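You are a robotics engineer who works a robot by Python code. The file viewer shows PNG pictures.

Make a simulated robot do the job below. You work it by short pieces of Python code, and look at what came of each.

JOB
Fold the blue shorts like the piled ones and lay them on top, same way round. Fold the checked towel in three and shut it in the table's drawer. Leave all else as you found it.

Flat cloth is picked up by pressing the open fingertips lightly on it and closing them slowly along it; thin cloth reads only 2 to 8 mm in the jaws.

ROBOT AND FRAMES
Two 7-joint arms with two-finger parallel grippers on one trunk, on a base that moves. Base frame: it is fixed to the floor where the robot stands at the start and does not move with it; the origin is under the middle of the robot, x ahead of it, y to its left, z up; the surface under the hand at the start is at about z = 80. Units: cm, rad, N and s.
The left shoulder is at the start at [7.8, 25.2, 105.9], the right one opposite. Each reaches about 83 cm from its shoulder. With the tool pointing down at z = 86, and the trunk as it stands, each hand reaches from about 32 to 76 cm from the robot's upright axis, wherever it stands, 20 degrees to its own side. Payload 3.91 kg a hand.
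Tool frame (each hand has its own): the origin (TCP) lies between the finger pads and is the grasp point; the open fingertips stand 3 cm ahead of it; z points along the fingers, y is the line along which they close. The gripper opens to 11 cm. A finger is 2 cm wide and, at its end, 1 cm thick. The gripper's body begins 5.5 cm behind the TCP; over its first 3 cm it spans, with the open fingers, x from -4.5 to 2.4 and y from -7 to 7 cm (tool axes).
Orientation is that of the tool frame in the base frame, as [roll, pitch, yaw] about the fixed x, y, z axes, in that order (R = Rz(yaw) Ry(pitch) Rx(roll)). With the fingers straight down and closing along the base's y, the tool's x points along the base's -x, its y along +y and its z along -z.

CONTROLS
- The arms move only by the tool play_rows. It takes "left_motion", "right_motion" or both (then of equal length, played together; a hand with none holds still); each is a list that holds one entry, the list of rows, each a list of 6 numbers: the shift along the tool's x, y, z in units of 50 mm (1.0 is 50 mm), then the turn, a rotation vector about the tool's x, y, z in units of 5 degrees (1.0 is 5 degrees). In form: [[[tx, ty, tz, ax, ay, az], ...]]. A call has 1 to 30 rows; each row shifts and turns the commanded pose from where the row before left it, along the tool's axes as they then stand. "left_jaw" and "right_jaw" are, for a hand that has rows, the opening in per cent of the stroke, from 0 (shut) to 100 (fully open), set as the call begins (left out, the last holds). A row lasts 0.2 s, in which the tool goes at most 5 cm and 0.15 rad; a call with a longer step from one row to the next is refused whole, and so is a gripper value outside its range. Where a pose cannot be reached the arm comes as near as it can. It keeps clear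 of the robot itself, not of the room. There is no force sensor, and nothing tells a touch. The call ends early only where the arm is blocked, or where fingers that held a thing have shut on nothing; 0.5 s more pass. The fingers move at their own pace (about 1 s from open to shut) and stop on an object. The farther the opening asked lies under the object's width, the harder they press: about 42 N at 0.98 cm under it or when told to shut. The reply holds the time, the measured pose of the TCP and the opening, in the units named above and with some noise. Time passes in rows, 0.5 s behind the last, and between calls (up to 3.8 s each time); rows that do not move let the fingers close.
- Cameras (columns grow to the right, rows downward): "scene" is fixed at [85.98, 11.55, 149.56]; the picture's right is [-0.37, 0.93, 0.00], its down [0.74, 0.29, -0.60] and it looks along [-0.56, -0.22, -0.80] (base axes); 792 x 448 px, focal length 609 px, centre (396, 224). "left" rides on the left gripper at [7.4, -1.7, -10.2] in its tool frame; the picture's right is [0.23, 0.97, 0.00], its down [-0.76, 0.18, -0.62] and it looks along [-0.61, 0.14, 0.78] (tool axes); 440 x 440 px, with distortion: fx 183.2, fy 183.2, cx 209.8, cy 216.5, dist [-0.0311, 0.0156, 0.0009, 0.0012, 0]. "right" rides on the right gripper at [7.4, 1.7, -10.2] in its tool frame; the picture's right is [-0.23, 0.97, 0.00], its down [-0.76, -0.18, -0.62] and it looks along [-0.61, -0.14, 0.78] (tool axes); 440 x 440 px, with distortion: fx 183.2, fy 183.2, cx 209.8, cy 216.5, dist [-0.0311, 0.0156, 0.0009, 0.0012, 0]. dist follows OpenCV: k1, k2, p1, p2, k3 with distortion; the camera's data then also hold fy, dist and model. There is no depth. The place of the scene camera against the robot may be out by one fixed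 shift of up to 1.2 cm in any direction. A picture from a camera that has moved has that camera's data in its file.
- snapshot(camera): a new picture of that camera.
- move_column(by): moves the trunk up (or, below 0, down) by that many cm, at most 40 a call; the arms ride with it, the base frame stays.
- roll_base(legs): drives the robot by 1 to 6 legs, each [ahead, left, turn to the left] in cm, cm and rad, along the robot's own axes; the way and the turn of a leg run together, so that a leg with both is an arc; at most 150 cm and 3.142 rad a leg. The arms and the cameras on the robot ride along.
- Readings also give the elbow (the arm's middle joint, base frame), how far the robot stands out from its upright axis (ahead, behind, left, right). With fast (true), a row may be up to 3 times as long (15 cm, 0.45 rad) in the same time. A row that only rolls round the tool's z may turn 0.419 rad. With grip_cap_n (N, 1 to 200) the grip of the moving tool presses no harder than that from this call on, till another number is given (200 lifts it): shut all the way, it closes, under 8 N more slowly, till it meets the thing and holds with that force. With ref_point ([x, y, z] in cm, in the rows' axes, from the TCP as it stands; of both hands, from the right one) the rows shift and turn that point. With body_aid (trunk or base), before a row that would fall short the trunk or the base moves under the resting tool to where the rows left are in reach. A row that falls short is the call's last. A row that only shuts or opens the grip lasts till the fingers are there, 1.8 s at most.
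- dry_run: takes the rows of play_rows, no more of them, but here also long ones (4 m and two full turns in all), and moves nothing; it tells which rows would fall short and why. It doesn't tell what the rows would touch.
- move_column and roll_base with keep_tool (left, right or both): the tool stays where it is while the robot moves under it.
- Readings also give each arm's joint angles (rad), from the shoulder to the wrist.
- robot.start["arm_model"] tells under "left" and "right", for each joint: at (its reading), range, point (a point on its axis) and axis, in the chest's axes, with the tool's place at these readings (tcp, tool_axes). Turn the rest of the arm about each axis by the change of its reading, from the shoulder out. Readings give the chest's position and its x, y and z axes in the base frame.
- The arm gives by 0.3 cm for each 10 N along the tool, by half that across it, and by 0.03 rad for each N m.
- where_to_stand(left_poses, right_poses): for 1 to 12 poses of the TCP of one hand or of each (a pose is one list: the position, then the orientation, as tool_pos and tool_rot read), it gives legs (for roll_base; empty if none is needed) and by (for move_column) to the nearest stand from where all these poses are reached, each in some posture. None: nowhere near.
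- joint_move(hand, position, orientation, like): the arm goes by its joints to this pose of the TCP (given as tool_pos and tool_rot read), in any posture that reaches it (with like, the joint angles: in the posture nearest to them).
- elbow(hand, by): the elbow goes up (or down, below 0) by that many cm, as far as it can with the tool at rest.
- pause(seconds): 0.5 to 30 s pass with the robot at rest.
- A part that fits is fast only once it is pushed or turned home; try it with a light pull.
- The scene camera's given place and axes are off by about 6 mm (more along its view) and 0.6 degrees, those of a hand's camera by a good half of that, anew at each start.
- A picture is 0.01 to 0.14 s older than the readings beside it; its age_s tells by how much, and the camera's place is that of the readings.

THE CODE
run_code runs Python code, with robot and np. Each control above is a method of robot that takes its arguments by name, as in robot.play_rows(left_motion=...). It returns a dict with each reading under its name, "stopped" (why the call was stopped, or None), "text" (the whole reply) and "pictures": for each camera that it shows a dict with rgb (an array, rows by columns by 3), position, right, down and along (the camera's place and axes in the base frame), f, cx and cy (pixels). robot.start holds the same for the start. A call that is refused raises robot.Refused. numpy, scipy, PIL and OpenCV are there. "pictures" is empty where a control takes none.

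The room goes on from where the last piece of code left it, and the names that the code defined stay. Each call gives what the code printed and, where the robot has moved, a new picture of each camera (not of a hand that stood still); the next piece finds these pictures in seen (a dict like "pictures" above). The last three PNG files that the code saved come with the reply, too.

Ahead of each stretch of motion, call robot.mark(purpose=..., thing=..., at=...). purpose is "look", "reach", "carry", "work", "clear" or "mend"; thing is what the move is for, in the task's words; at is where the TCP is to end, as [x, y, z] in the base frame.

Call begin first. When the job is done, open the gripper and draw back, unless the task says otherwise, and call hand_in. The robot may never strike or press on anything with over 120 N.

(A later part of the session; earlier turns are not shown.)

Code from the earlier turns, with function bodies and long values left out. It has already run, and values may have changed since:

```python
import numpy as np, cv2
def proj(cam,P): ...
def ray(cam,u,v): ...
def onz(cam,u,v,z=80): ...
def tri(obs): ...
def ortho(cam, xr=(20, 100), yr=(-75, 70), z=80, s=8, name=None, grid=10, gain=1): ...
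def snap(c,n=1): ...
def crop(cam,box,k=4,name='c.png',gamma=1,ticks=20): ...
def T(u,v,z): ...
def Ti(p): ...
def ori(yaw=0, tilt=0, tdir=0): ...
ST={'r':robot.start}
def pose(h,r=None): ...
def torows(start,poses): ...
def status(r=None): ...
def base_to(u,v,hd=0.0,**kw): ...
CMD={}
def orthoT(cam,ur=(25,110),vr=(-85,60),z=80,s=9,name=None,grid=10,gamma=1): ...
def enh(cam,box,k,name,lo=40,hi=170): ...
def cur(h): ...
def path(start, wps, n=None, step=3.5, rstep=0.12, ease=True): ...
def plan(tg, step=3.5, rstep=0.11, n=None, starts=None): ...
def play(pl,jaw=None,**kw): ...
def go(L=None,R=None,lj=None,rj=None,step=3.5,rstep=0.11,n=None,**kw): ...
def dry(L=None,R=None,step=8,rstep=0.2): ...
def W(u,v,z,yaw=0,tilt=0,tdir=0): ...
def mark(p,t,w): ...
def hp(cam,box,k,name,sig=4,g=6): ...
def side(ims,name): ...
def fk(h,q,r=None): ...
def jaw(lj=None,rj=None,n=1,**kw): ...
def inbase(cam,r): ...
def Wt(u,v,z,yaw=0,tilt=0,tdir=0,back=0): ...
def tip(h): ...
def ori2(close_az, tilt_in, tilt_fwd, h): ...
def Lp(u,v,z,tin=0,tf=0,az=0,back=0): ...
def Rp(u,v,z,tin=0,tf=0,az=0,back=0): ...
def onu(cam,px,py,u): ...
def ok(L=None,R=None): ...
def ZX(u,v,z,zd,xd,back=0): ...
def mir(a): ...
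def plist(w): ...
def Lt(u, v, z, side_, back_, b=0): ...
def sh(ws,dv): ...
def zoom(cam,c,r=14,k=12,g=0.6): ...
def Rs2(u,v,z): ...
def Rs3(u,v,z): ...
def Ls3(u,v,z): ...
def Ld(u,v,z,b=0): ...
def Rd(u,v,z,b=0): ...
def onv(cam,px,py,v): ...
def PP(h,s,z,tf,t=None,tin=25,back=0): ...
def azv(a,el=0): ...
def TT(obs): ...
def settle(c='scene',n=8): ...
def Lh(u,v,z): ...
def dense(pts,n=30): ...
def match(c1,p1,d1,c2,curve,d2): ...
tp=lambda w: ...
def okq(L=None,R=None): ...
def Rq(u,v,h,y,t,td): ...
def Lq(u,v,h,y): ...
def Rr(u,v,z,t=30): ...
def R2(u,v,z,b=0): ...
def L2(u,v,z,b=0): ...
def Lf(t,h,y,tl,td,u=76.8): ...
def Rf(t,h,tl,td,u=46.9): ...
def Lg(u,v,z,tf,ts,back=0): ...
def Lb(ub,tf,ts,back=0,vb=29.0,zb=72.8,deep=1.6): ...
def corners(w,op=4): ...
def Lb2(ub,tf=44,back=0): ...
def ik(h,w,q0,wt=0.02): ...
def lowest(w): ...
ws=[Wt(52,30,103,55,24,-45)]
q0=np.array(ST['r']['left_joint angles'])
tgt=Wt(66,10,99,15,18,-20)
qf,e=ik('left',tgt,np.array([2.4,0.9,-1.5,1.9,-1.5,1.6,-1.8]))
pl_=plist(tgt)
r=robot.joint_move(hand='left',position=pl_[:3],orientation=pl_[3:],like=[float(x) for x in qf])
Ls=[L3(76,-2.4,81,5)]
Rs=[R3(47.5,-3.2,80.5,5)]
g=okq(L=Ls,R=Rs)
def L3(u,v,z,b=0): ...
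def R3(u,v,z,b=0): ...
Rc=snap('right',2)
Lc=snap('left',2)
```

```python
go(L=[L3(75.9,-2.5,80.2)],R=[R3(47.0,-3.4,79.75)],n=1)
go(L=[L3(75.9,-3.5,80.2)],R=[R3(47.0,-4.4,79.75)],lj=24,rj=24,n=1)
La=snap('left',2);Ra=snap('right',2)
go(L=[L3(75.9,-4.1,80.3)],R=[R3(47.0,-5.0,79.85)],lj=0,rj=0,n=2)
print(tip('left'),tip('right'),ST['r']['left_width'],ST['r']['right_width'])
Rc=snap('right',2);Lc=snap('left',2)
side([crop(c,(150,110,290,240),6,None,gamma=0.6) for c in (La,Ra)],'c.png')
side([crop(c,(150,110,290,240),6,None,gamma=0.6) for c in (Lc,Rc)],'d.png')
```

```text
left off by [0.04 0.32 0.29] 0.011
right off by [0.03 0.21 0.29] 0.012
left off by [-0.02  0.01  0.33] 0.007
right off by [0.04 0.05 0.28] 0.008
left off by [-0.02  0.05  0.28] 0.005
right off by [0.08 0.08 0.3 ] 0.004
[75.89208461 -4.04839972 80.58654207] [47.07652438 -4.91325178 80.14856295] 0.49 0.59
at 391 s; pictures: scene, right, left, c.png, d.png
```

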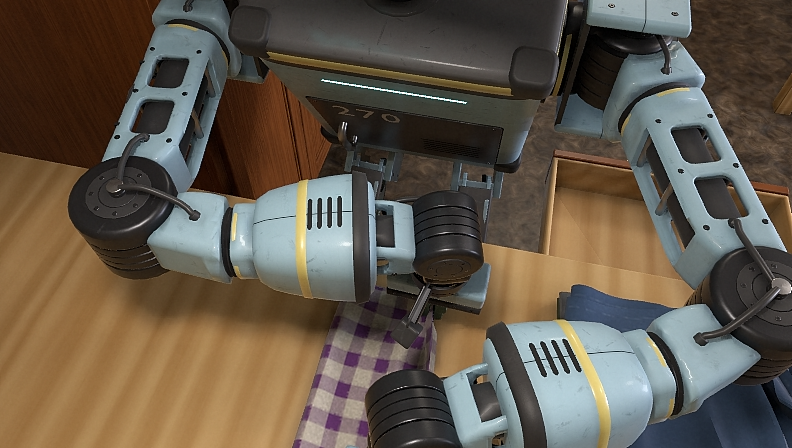

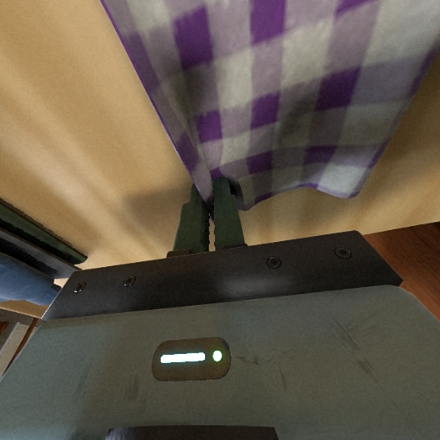

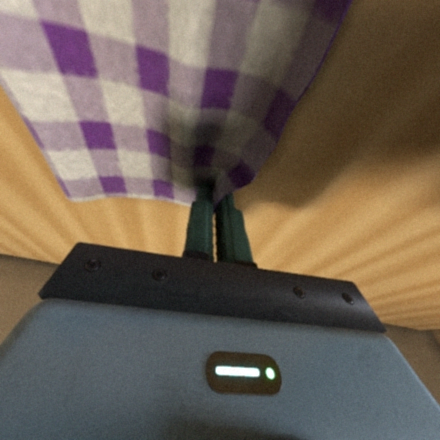

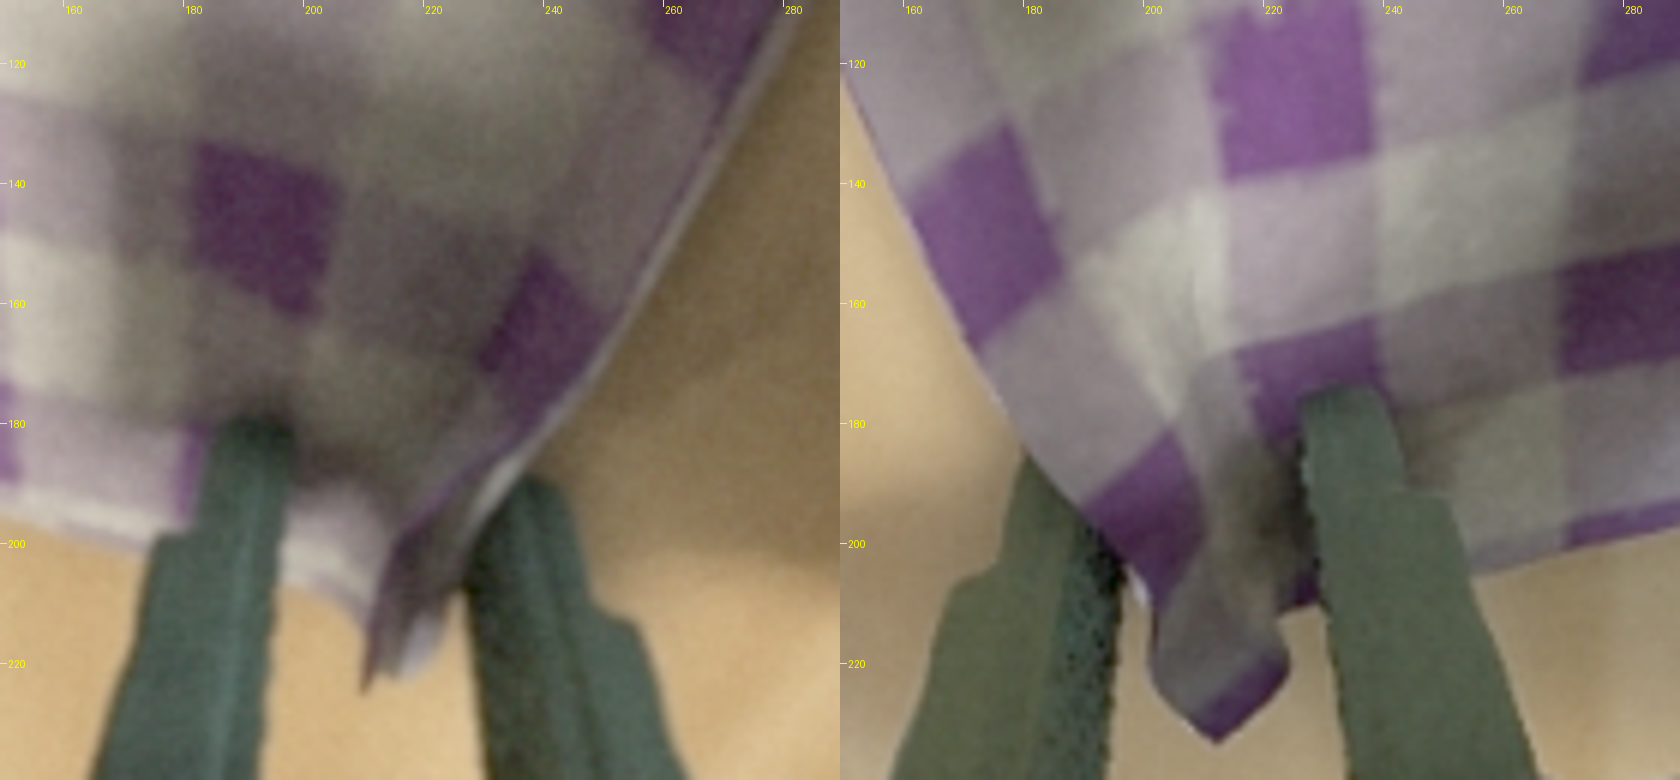

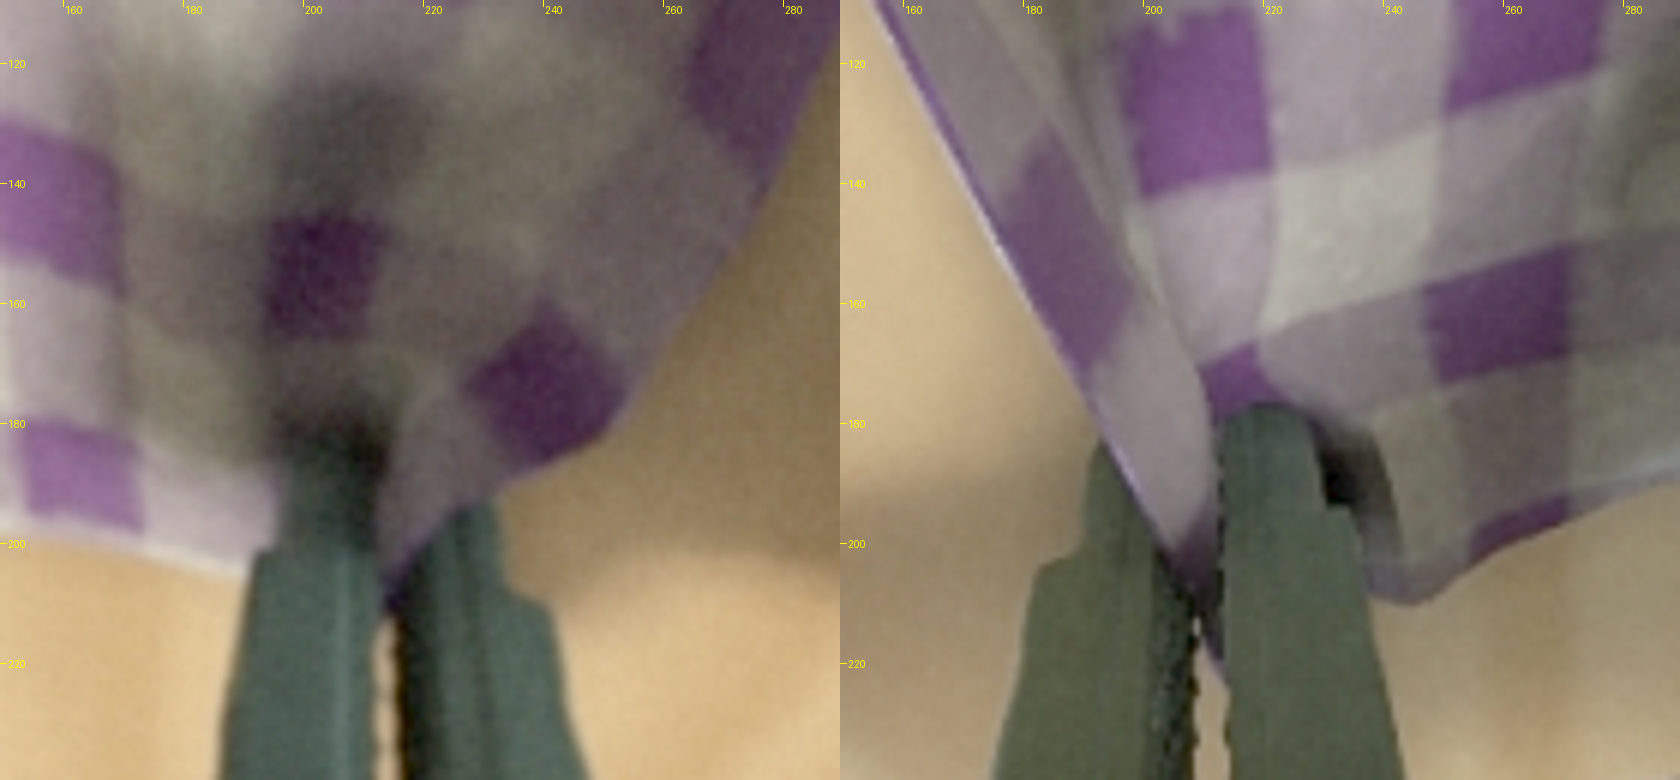

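```python
import inspect
status()
S=snap('scene',1); A=snap('left',1); B=snap('right',1)
from PIL import Image
Image.fromarray(S['rgb']).resize((1584,896),Image.LANCZOS).save('s.png')
Image.fromarray(np.hstack([A['rgb'],B['rgb']])).resize((1760,880),Image.LANCZOS).save('h.png')
```

```text
left T [75.15 -3.89 83.49] z [ 0.25 -0.05 -0.97] y [ 0.01  1.   -0.05] w 0.49 elb [ 55.  24. 104.] q [ 2.08  0.45 -1.61  1.59 -1.83  1.36 -1.97]
right T [47.59 -4.76 83.1 ] z [-0.17 -0.05 -0.98] y [ 0.   -1.    0.05] w 0.59 elb [ 57. -34. 103.] q [ 2.04 -0.04 -1.62  1.81 -1.49  1.55  1.86]
t 390.4 base [ 16.4 -13.3] 0.002 chest [ 22.1 -13.3 106.9] out [62.0, 31.0, 43.0, 31.0] trunk [-32.2, 19.3] stopped None
at 391 s; pictures: s.png, h.png
```

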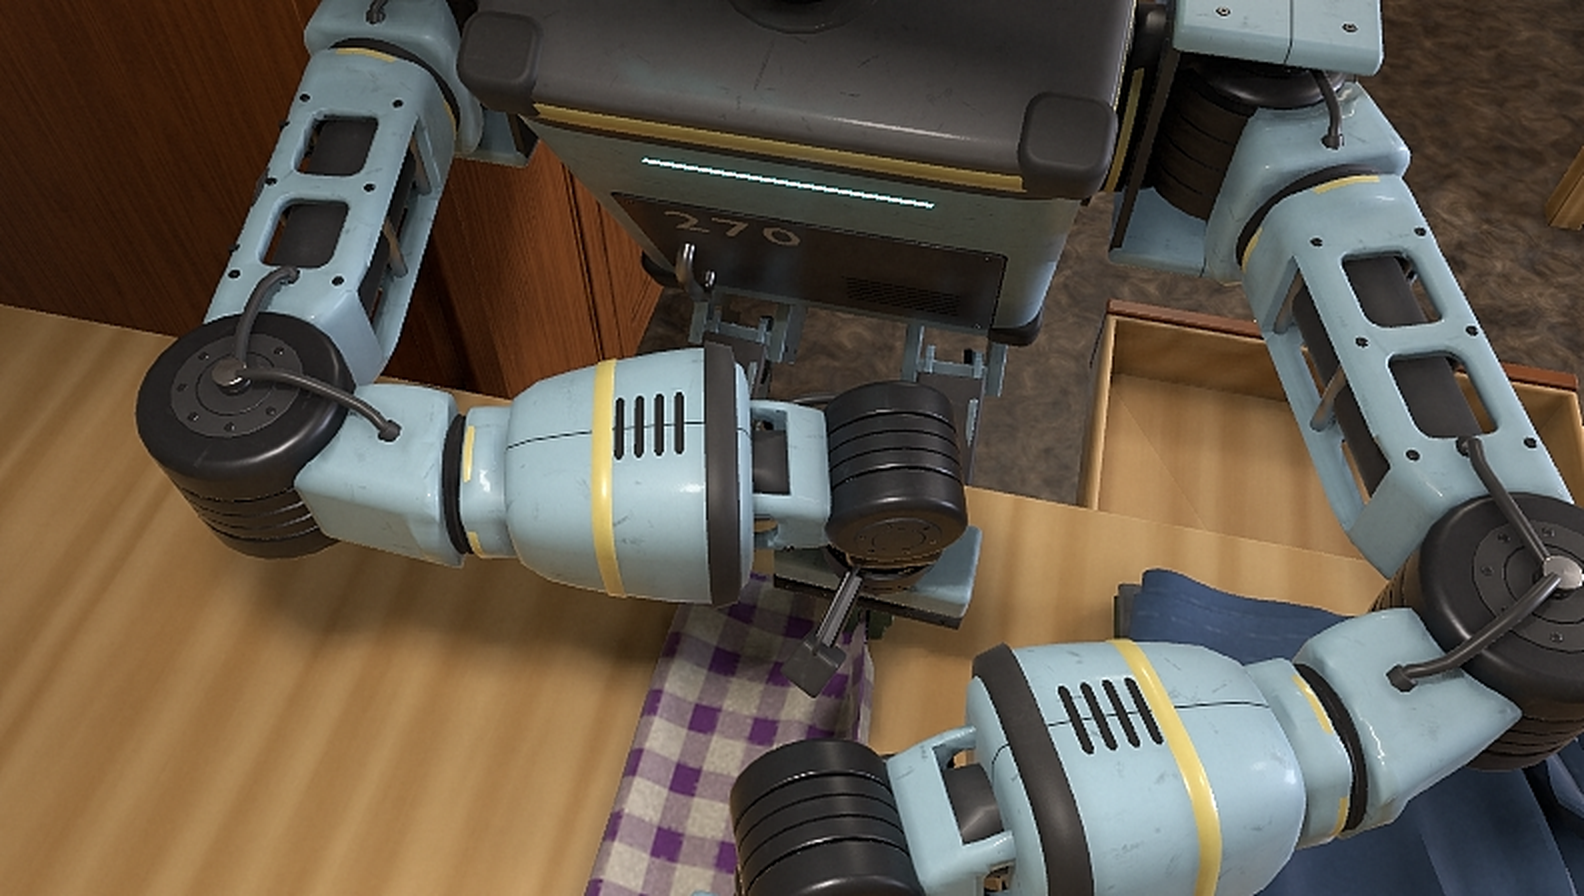

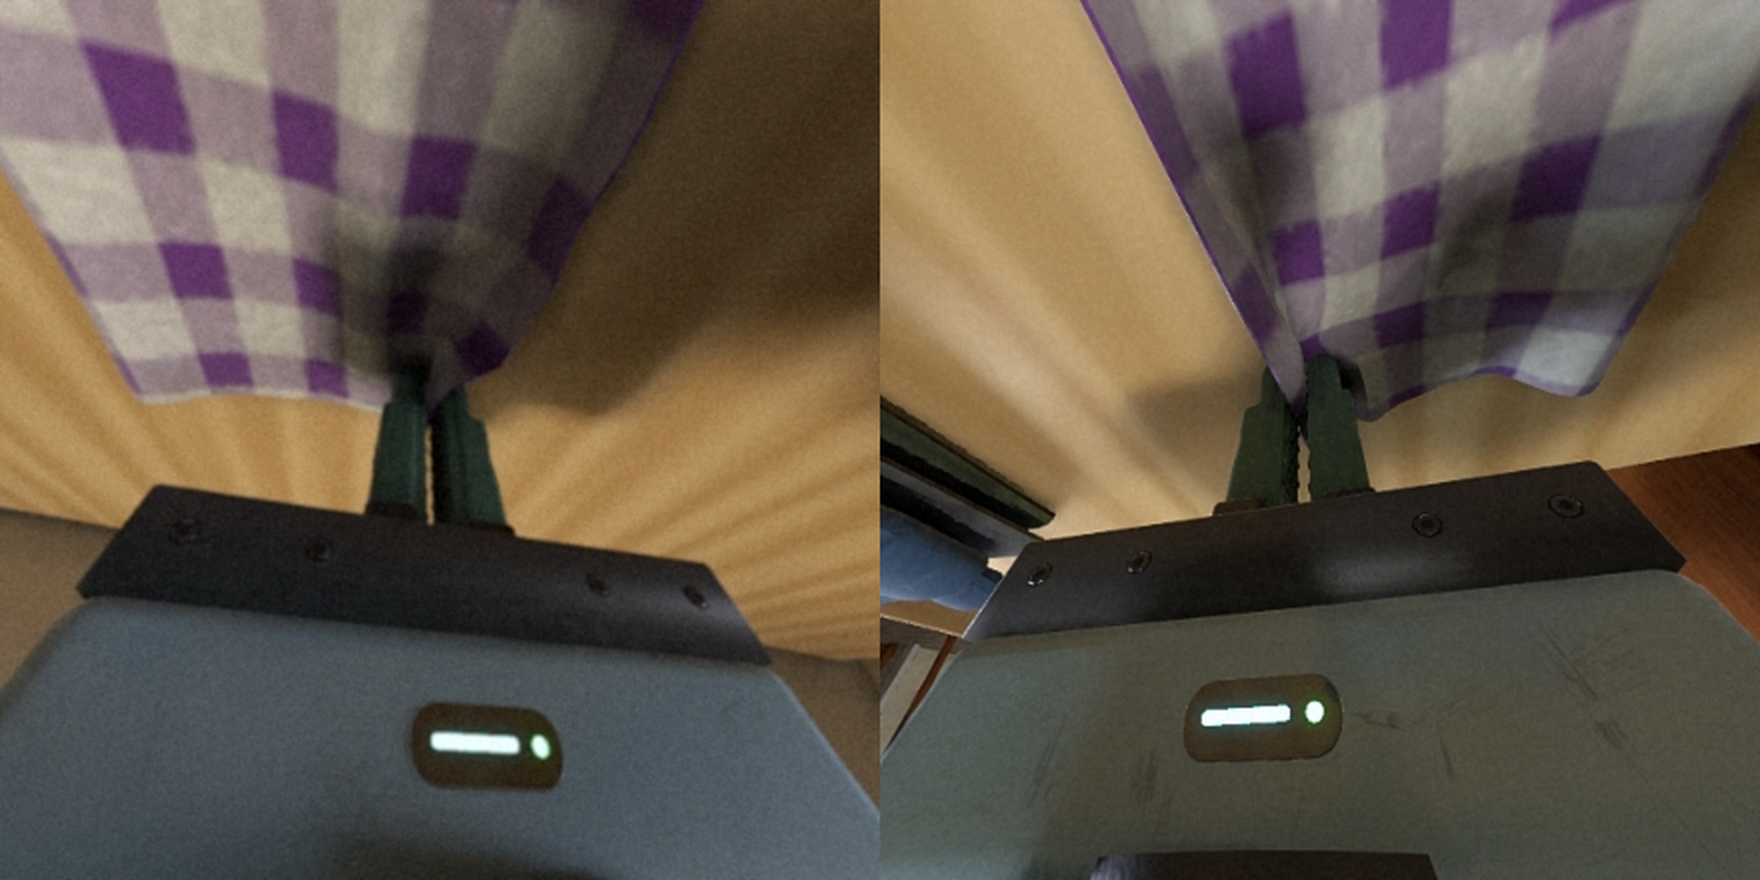

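```python
def LR(cu,cv,z,phi,half=14.4,dz=0.45,tl=14.3,tr=10.4,al=-12,ar=197):
    c,s=np.cos(np.radians(phi)),np.sin(np.radians(phi))
    return (Wt(cu+half*c,cv+half*s,z+dz,phi,tl,al+phi), Wt(cu-half*c,cv-half*s,z,-180+phi,tr,ar+phi))
def LRs(ws):
    P=[LR(*w) if not isinstance(w,dict) else LR(**w) for w in ws]; return [p[0] for p in P],[p[1] for p in P]
L=[L3(75.9,-5.3,84.5),L3(75.85,-8.3,89.5),L3(75.8,-10.5,96.5)]
R=[R3(47.0,-6.1,84.05),R3(47.05,-9.0,89.05),R3(47.1,-11.0,96.05)]
print(okq(L,R))
# later turn
ws=[(61.45,-10.7,96,0),(60.5,-10.5,98,22),(59.5,-10.5,100,45),(58.5,-10.5,102,68),(58,-10.5,103,90)]
L2,R2=LRs(ws)
print(okq(L+L2[1:],R+R2[1:]))
ql=np.array(ST['r']['left_joint angles']);qr=np.array(ST['r']['right_joint angles'])
```

```text
True
True
at 391 s; pictures: scene
```

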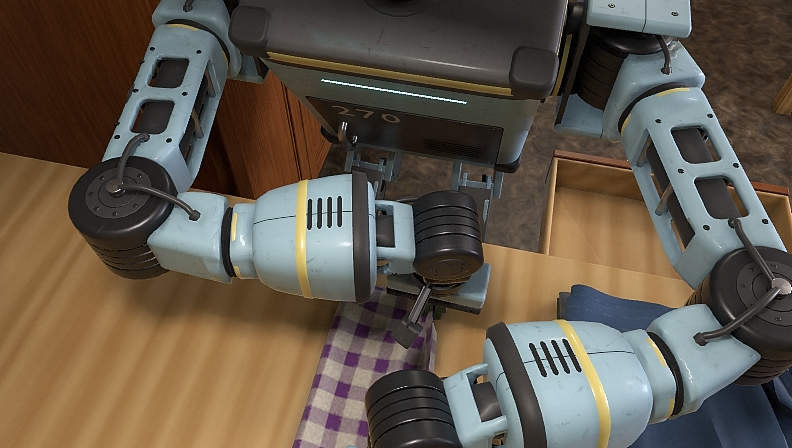

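```python
mark('carry','checked towel',L[-1])
go(L=L,R=R,step=2.2)
status()
S=snap('scene',1); A=snap('left',1); B=snap('right',1)
Image.fromarray(np.hstack([A['rgb'],B['rgb']])).resize((1760,880),Image.LANCZOS).save('h.png')
```

```text
left T [ 75.07 -10.29  99.43] z [ 0.24 -0.05 -0.97] y [ 0.01  1.   -0.05] w 0.41 elb [ 56.  17. 112.] q [ 2.33  0.26 -1.48  1.41 -1.61  1.59 -1.98]
right T [ 47.65 -10.81  99.  ] z [-0.18 -0.05 -0.98] y [-0.   -1.    0.05] w 0.56 elb [ 57. -40. 112.] q [ 2.31  0.12 -1.36  1.94 -1.14  1.72  1.88]
t 393.0 base [ 16.4 -13.3] 0.002 chest [ 22.1 -13.3 106.9] out [62.0, 31.0, 37.0, 33.0] trunk [-32.2, 19.3] stopped None
at 394 s; pictures: scene, right, left, h.png
```

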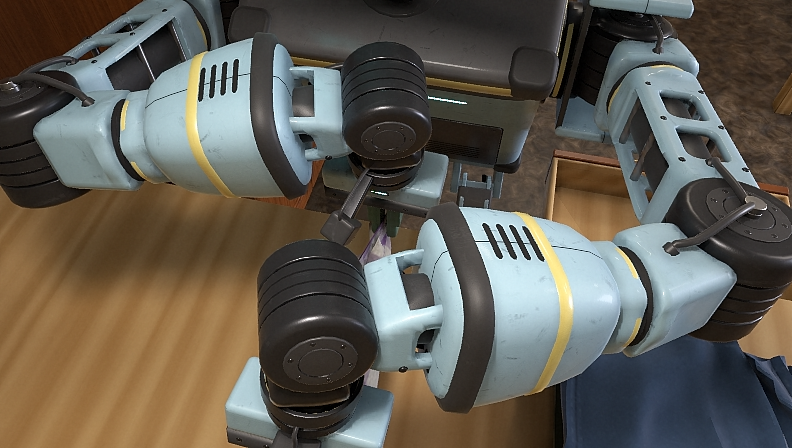

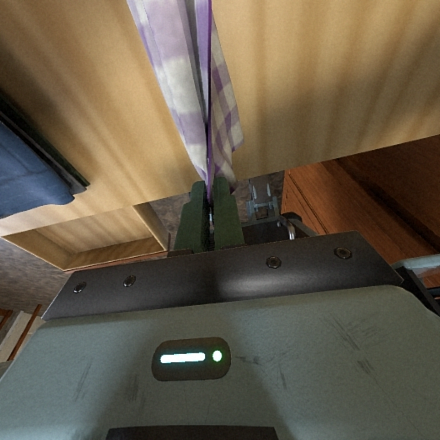

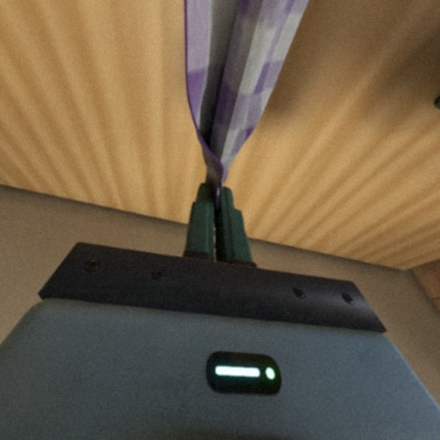

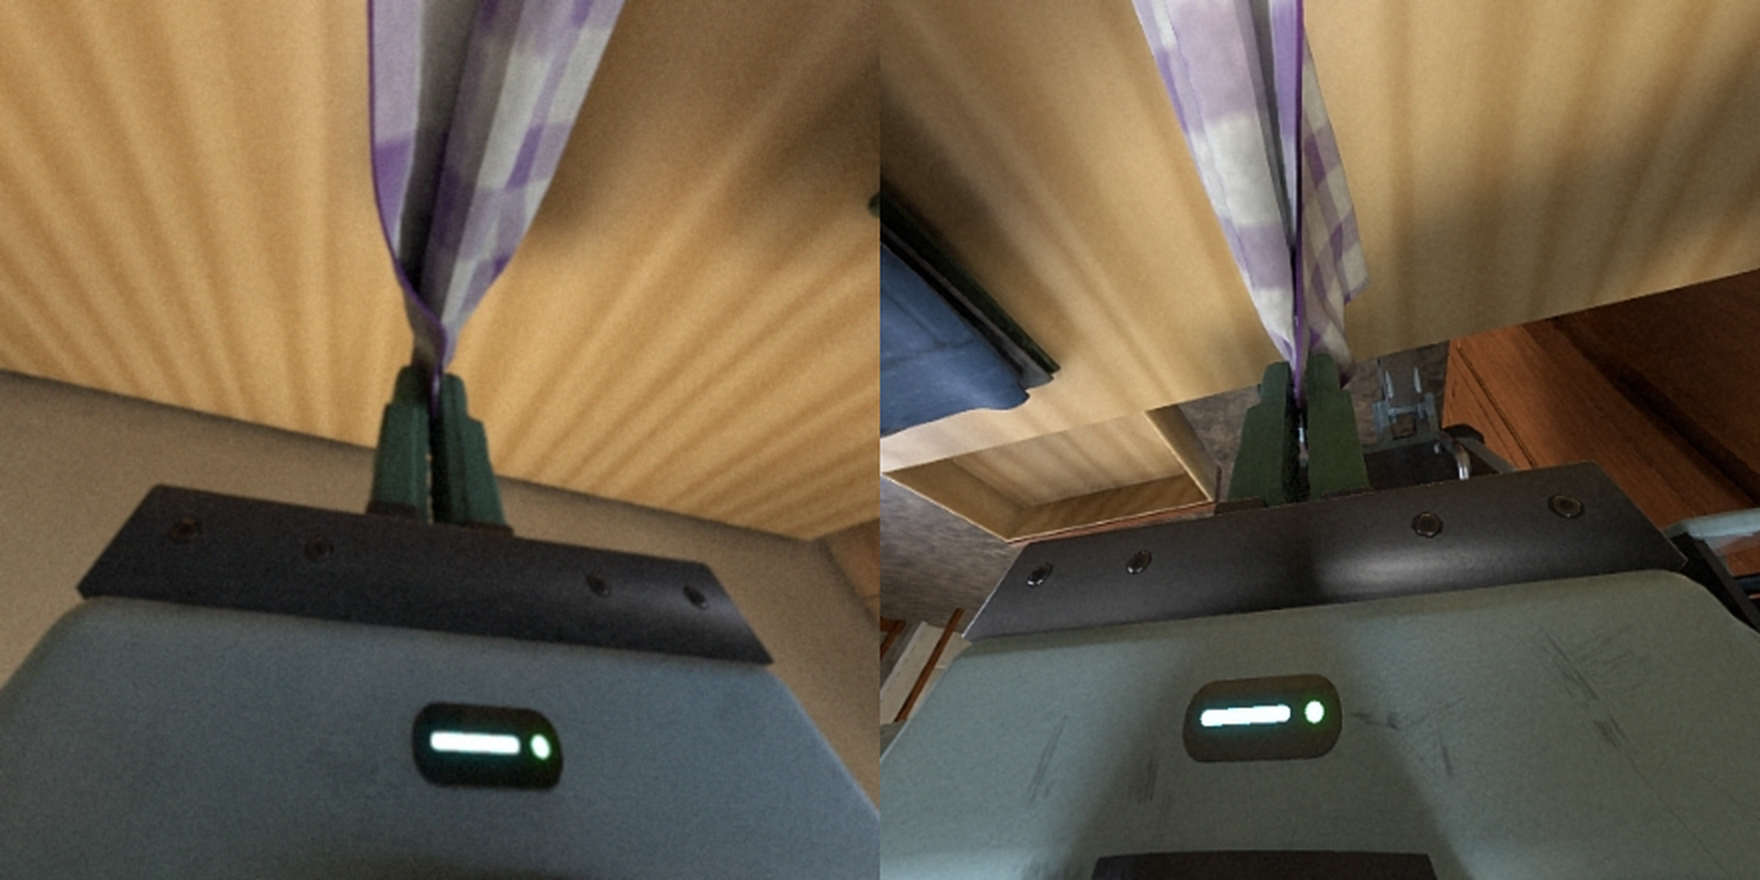

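```python
A=snap('left',6); B=snap('right',6); S=snap('scene',4)
a=Image.fromarray(A['rgb'].astype('uint8')).crop((160,80,290,230)).resize((780,900),Image.LANCZOS)
b=Image.fromarray(B['rgb'].astype('uint8')).crop((140,80,270,230)).resize((780,900),Image.LANCZOS)
im=np.hstack([np.array(a),np.array(b)]).astype(float)/255
Image.fromarray((im**0.7*255).astype('uint8')).save('h.png')
Image.fromarray(S['rgb'].astype('uint8')).crop((300,170,460,420)).resize((640,1000),Image.LANCZOS).save('s.png')
```

```text
at 395 s; pictures: h.png, s.png
```

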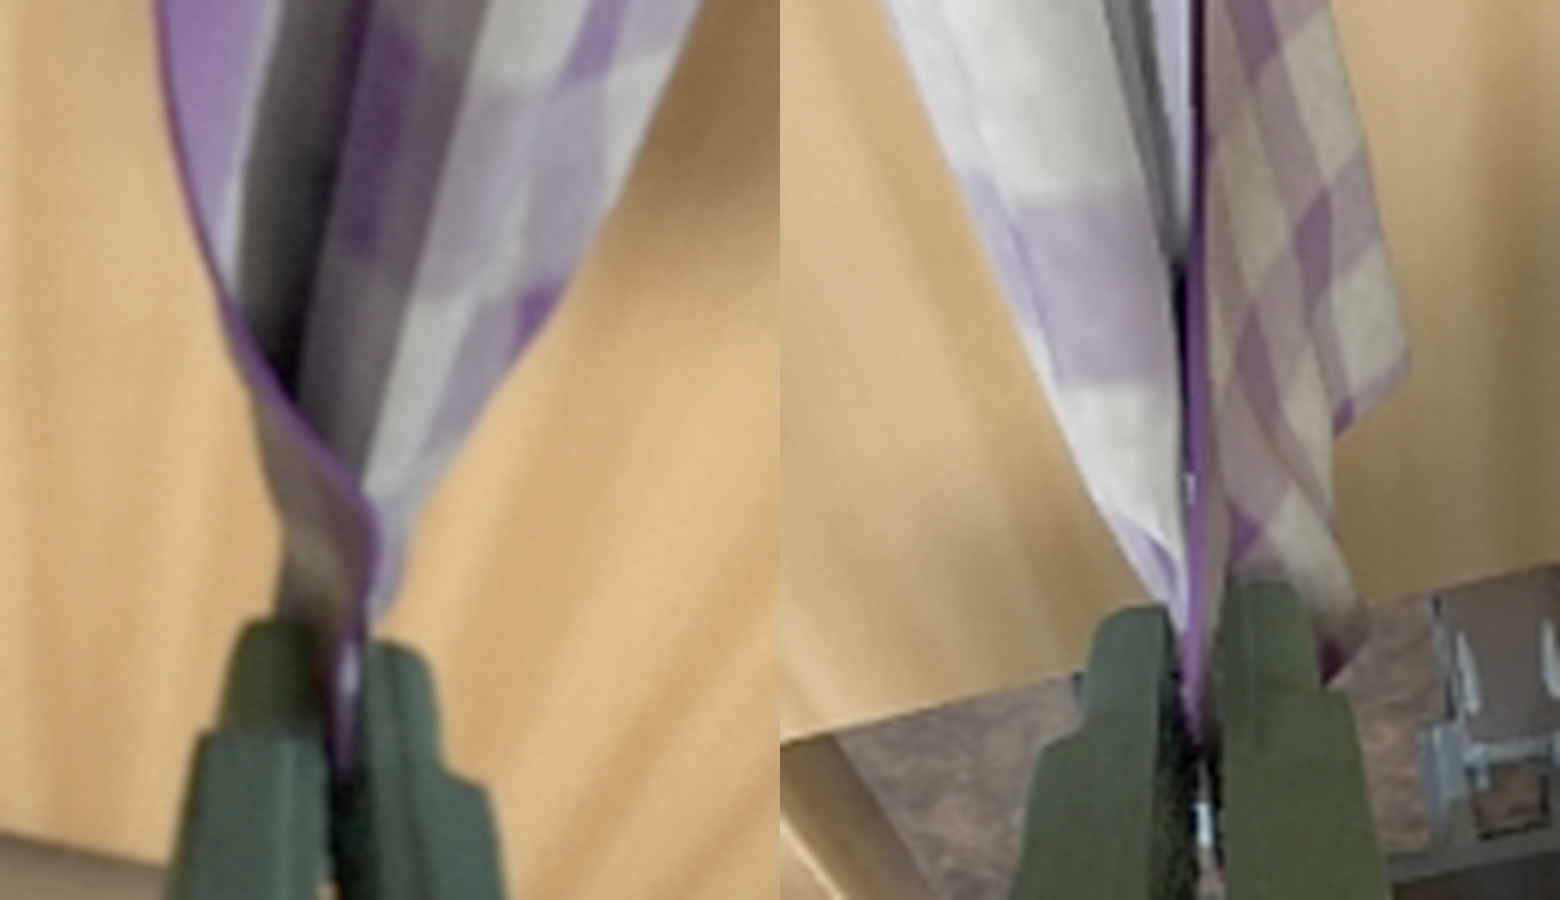

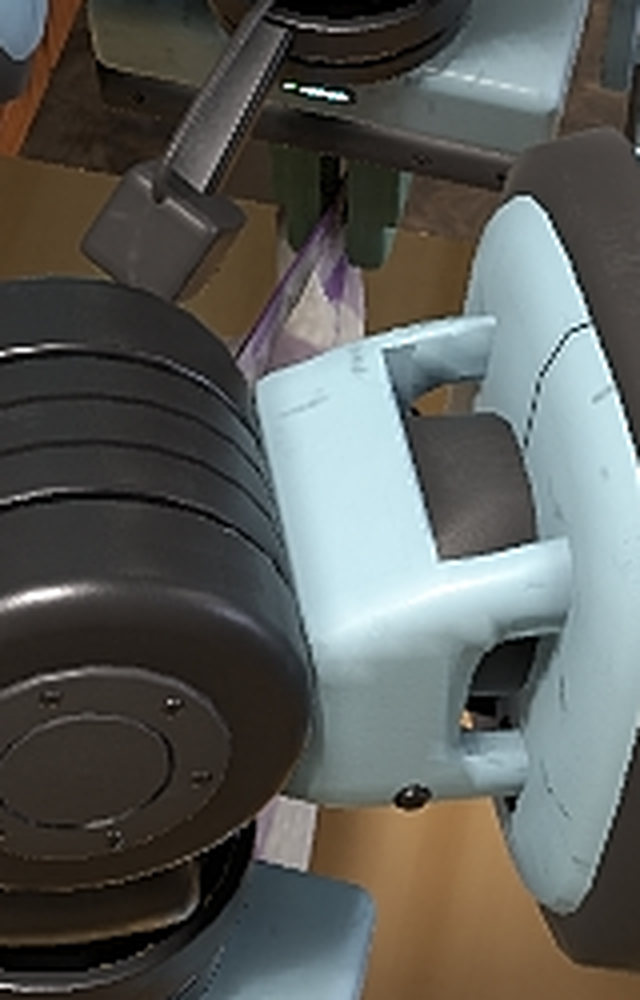

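```python
ws=[dict(cu=61.8,cv=-11.0,z=97.5,phi=22,half=14.35,tl=13,tr=9.6),dict(cu=62.3,cv=-11.4,z=99,phi=45,half=14.35,tl=11.6,tr=8.8),dict(cu=62.9,cv=-11.8,z=100.2,phi=68,half=14.35,tl=10.3,tr=8),dict(cu=63.4,cv=-12.3,z=101,phi=90,half=14.35,tl=9.5,tr=7.8)]
L2,R2=LRs(ws);print(okq(L2,R2))
ql=np.array(ST['r']['left_joint angles']);qr=np.array(ST['r']['right_joint angles'])
for a,b in zip(L2,R2):
    ql,e=ik('left',a,ql);qr,e2=ik('right',b,qr)
    print(ql.round(2),round(e,2),Ti(fk('left',ql)[2][3]).round(0),qr.round(2),round(e2,2),Ti(fk('right',qr)[2][3]).round(0))
# laying poses relative to present base (as if base were at (-18,28.6))
def LD(u,z,tf,vc=28.6,half=14.35,tol=9,tor=7.5,dz=0.45,back=0,du=0,dv=0):
    t=np.radians
    zl=np.array([np.tan(t(tf)),np.tan(t(tol)),-1]);zr=np.array([np.tan(t(tf)),-np.tan(t(tor)),-1])
    return ZX(u+du,vc+half+dv,z+dz,zl,(0,-1,0),back),ZX(u+du,vc-half+dv,z,zr,(0,1,0),back)
print(np.round(LD(63.4,101,2,vc=-12.3)[0][1]-L2[-1][1],2))
for bu in (-15,-18,-21):
    P=[LD(u,z,tf,du=16.4-bu,dv=-13.3-28.6) for u,z,tf in [(31,92,2),(31,83,2),(25,77,10),(18.5,71.7,18)]]
    print(bu,okq(L2+[p[0] for p in P],R2+[p[1] for p in P]))
```

```text
True
[ 2.37  0.33 -1.5   1.46 -1.59  1.68 -1.63] 0.0 [ 55.  20. 114.] [ 2.29  0.24 -1.28  2.02 -1.13  1.86  1.49] 0.0 [ 56. -44. 112.]
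[ 2.41  0.42 -1.5   1.55 -1.52  1.78 -1.23] 0.0 [ 54.  23. 115.] [ 2.25  0.36 -1.21  2.03 -1.18  2.    0.98] 0.0 [ 56. -48. 111.]
[ 2.46  0.51 -1.51  1.68 -1.41  1.86 -0.78] 0.0 [ 53.  25. 116.] [ 2.31  0.47 -1.26  1.94 -1.26  2.01  0.36] 0.0 [ 54. -51. 112.]
[ 2.52  0.55 -1.52  1.8  -1.28  1.88 -0.3 ] 0.0 [ 52.  27. 117.] [ 2.33  0.49 -1.29  1.79 -1.39  2.01 -0.23] 0.0 [ 54. -52. 112.]
[[ 0.    0.    0.  ]
 [-0.   -0.   -0.01]
 [ 0.01 -0.   -0.  ]]
-15 True
-18 True
-21 True
at 395 s; pictures: scene
```

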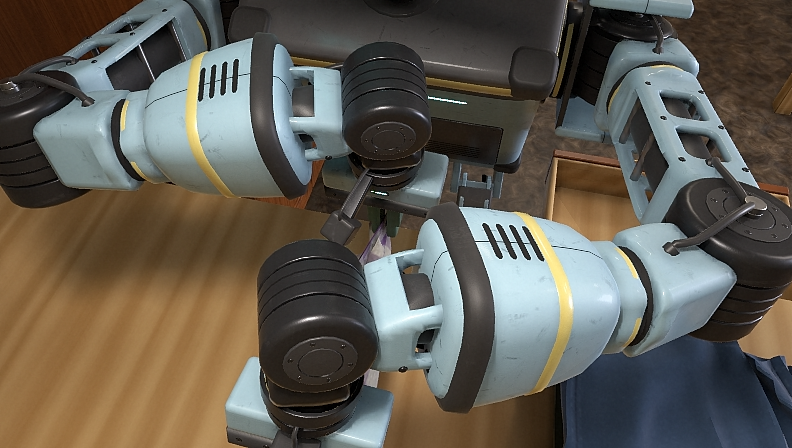

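```python
ws=[dict(cu=61.8,cv=-10.9,z=97.0,phi=22,half=14.35,tl=13,tr=9.6),dict(cu=62.3,cv=-11.2,z=97.8,phi=45,half=14.35,tl=11.6,tr=8.8),dict(cu=62.9,cv=-11.5,z=98.4,phi=68,half=14.35,tl=10.3,tr=8),dict(cu=63.4,cv=-11.8,z=99,phi=90,half=14.35,tl=9.5,tr=7.8)]
ws2=[]
w0=dict(cu=61.45,cv=-10.75,z=96.05,phi=0,half=14.35,tl=14.3,tr=10.4)
al=[w0]+ws
for a,b in zip(al[:-1],al[1:]):
    for f in (.5,1): ws2.append({k:a[k]+(b[k]-a[k])*f for k in a})
L2,R2=LRs(ws2)
pl=plan({'left':L2,'right':R2},2.2,0.09)
print(len(pl['left']),[round(float(np.linalg.norm((a[0]+3*a[1][:,2])-(b[0]+3*b[1][:,2]))),2) for a,b in zip(pl['left'],pl['right'])])
g=okq(L2,R2);print(g)
if g is True:
    mark('carry','checked towel',L2[-1])
    play(pl)
status()
```

```text
19 [28.71, 28.7, 28.71, 28.7, 28.71, 28.71, 28.7, 28.71, 28.71, 28.7, 28.71, 28.7, 28.72, 28.69, 28.71, 28.71, 28.64, 28.66, 28.7]
True
left T [ 63.28   2.13 102.42] z [ 0.04  0.16 -0.99] y [-1.    0.   -0.04] w 0.41 elb [ 51.  27. 118.] q [ 2.56  0.58 -1.63  1.84 -1.27  1.78 -0.31]
right T [ 63.28 -25.88 101.97] z [ 0.04 -0.13 -0.99] y [ 1.   -0.    0.04] w 0.52 elb [ 52. -52. 117.] q [ 2.51  0.51 -1.58  1.82 -1.28  1.77 -0.26]
t 399.6 base [ 16.4 -13.3] 0.002 chest [ 22.1 -13.3 107. ] out [53.0, 31.0, 47.0, 45.0] trunk [-32.2, 19.3] stopped None
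at 400 s; pictures: scene, right, left
```

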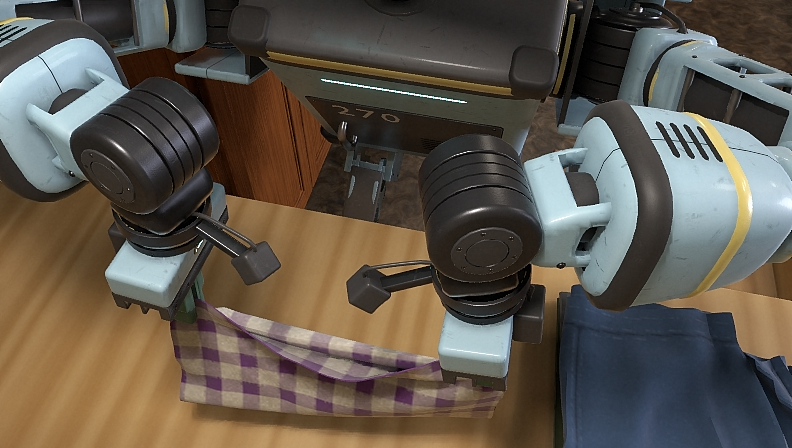

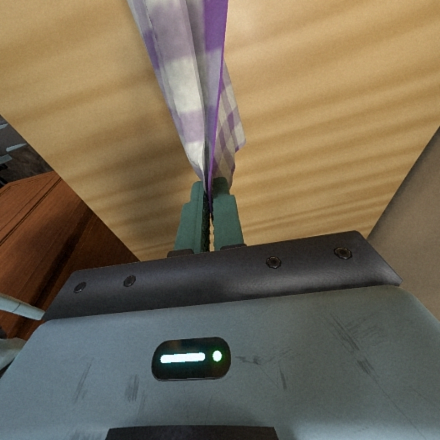

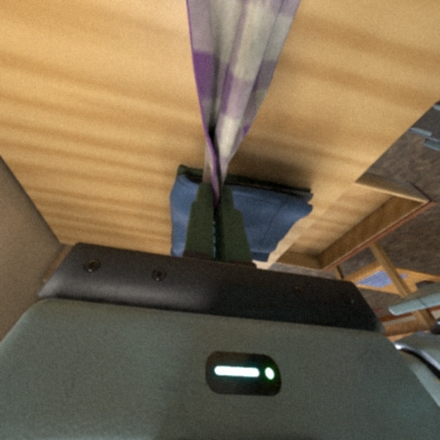

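```python
S=snap('scene',6);A=snap('left',4);B=snap('right',4)
crop(S,(150,270,530,448),4,'s.png',0.8)
side([crop(A,(150,0,320,240),4,None,0.8),crop(B,(110,0,280,240),4,None,0.8)],'h.png')
```

```text
at 400 s; pictures: s.png, h.png
```

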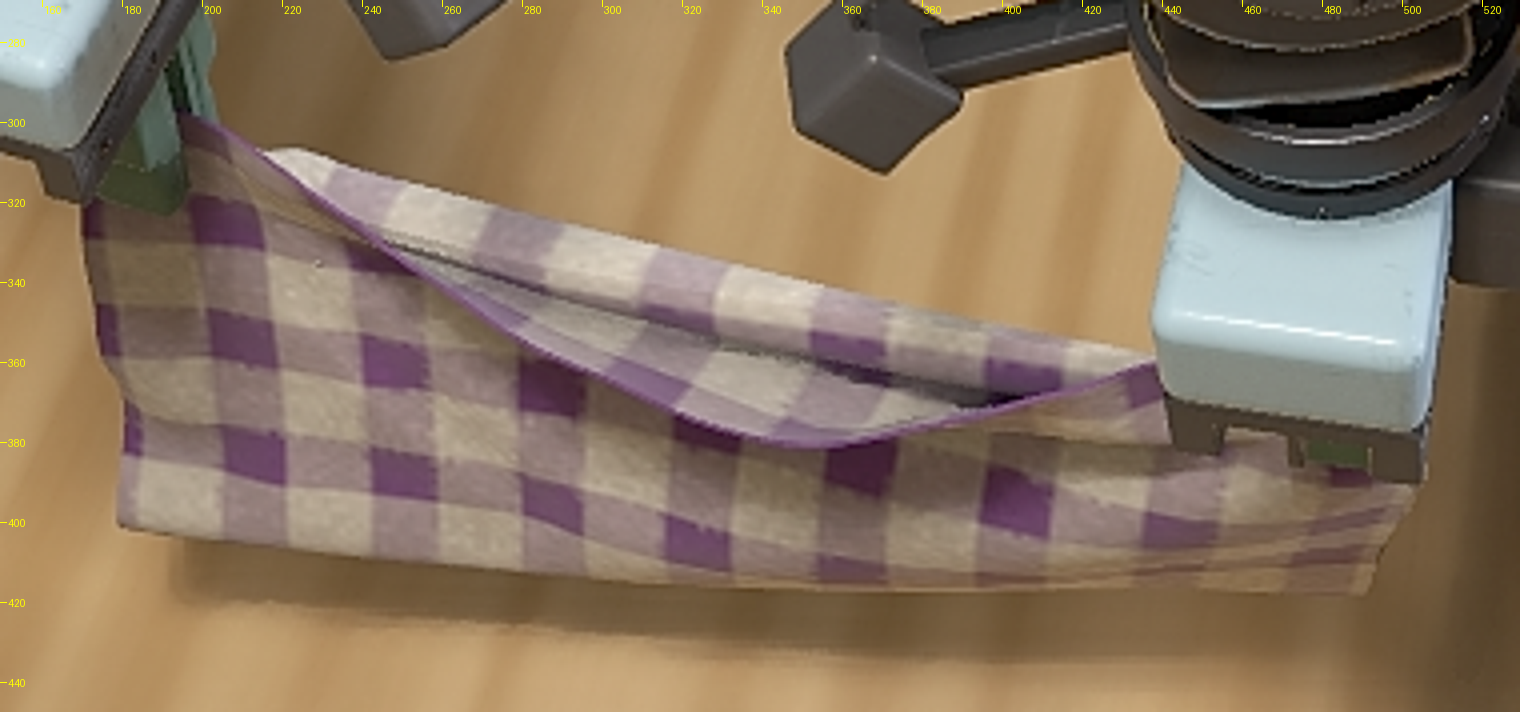

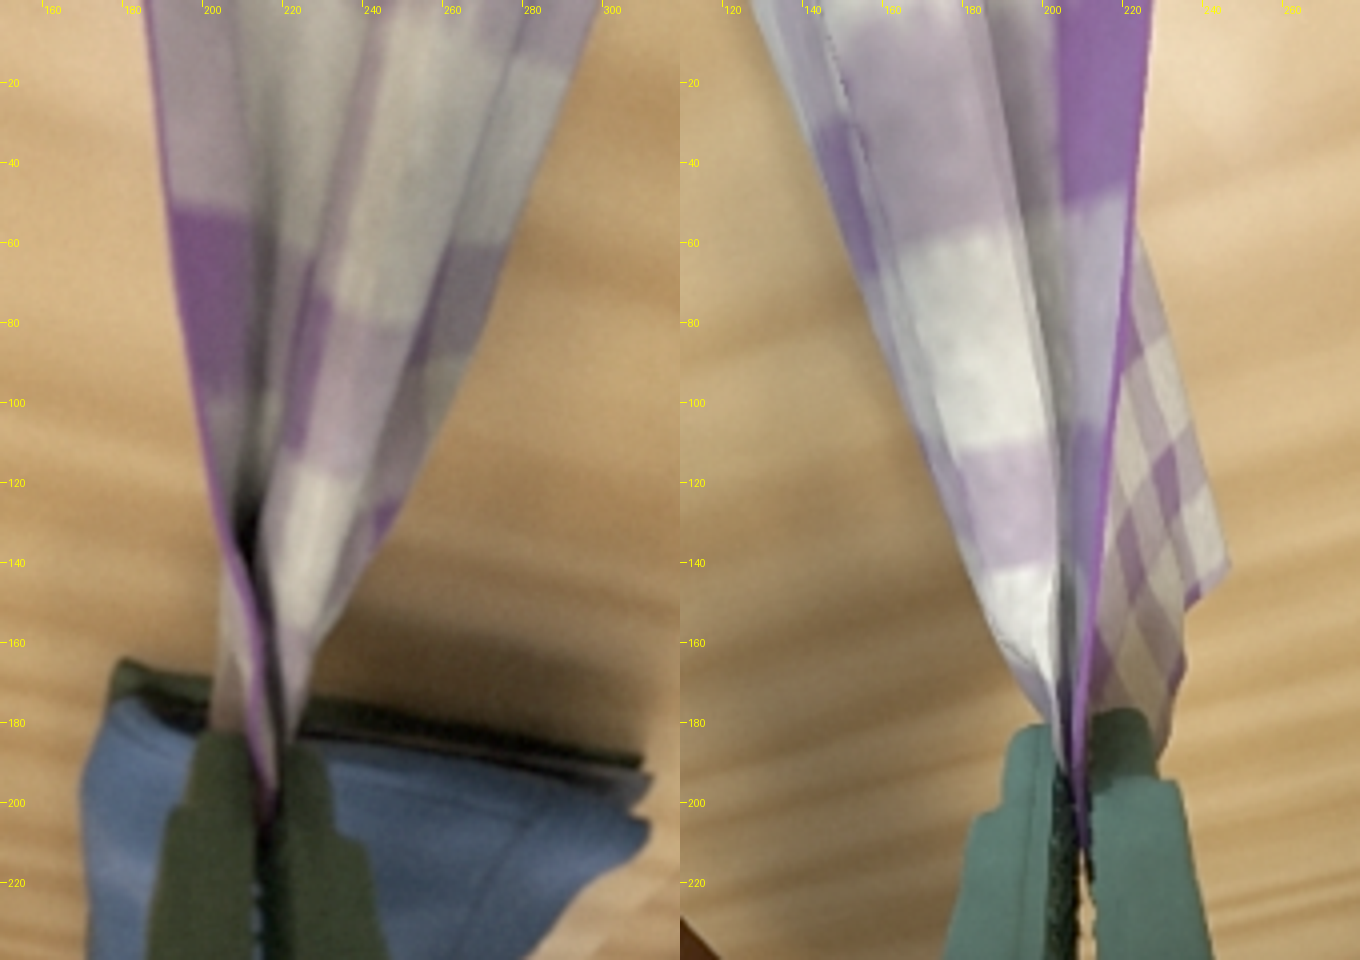

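```python
def base_path(pts,**kw):
    x,y,h=ST['r']['robot x, y, heading'];p=np.array([x,y]);legs=[]
    c,s=np.cos(h),np.sin(h)
    for u,v in pts:
        t=T(u,v,0)[:2];d=t-p;legs.append([float(c*d[0]+s*d[1]),float(-s*d[0]+c*d[1]),0.0]);p=t
    print(np.round(legs,1))
    r=robot.roll_base(legs=legs,**kw);ST['r']=r;CMD.clear();return r
robot.mark(purpose='carry',thing='checked towel',at=[round(float(x),1) for x in T(29.9,42.5,102.4)])
base_path([(-8,-9.3),(-17,27.1)])
status()
```

```text
[[-24.4   4.1   0. ]
 [ -8.9  36.4   0. ]]
left T [ 30.29  42.41 102.39] z [ 0.04  0.16 -0.99] y [-1.    0.   -0.04] w 0.41 elb [ 18.  68. 118.] q [ 2.56  0.58 -1.63  1.84 -1.27  1.78 -0.31]
right T [ 30.37  14.48 101.98] z [ 0.04 -0.13 -0.99] y [1.   0.01 0.04] w 0.52 elb [ 19. -12. 117.] q [ 2.51  0.51 -1.58  1.82 -1.29  1.77 -0.26]
t 405.5 base [-16.5  26.8] 0.001 chest [-10.8  26.9 107. ] out [53.0, 31.0, 47.0, 45.0] trunk [-32.2, 19.2] stopped None
at 406 s; pictures: scene, right, left
```

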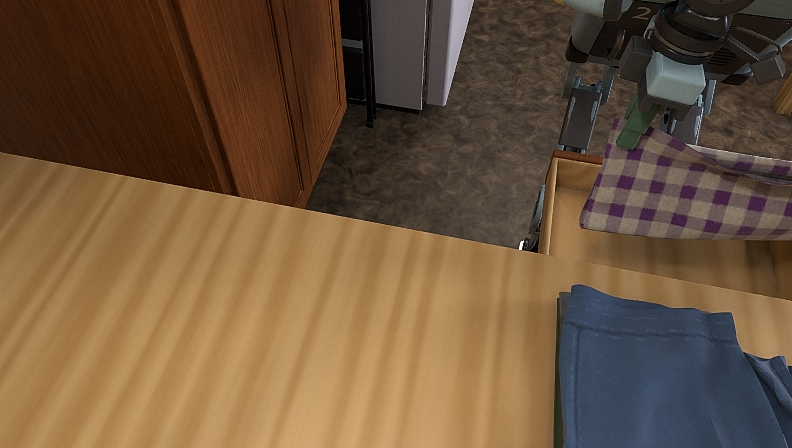

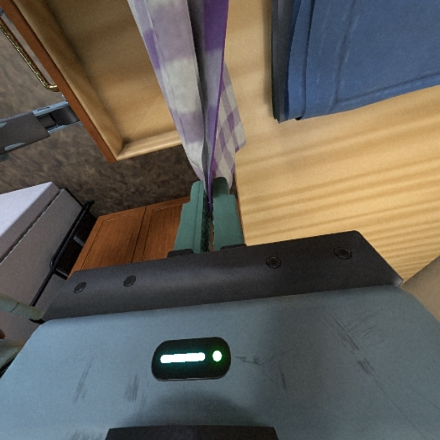

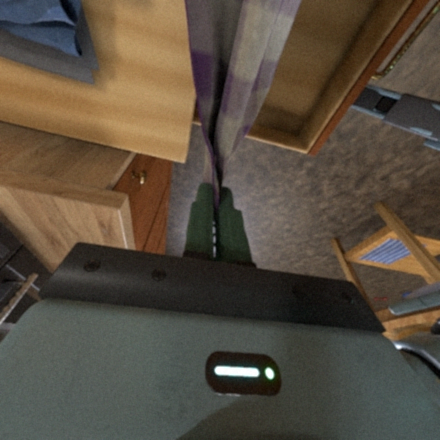

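```python
S=snap('scene',4);A=snap('left',4);B=snap('right',4)
a=orthoT(A,(0,44),(4,54),77.3,14,None,5,0.8);b=orthoT(B,(0,44),(4,54),77,14,None,5,0.8)
side([a,b],'o.png')
crop(S,(520,60,792,320),4,'s.png',0.8)
H5=(A,B,S)
```

```text
at 406 s; pictures: o.png, s.png
```

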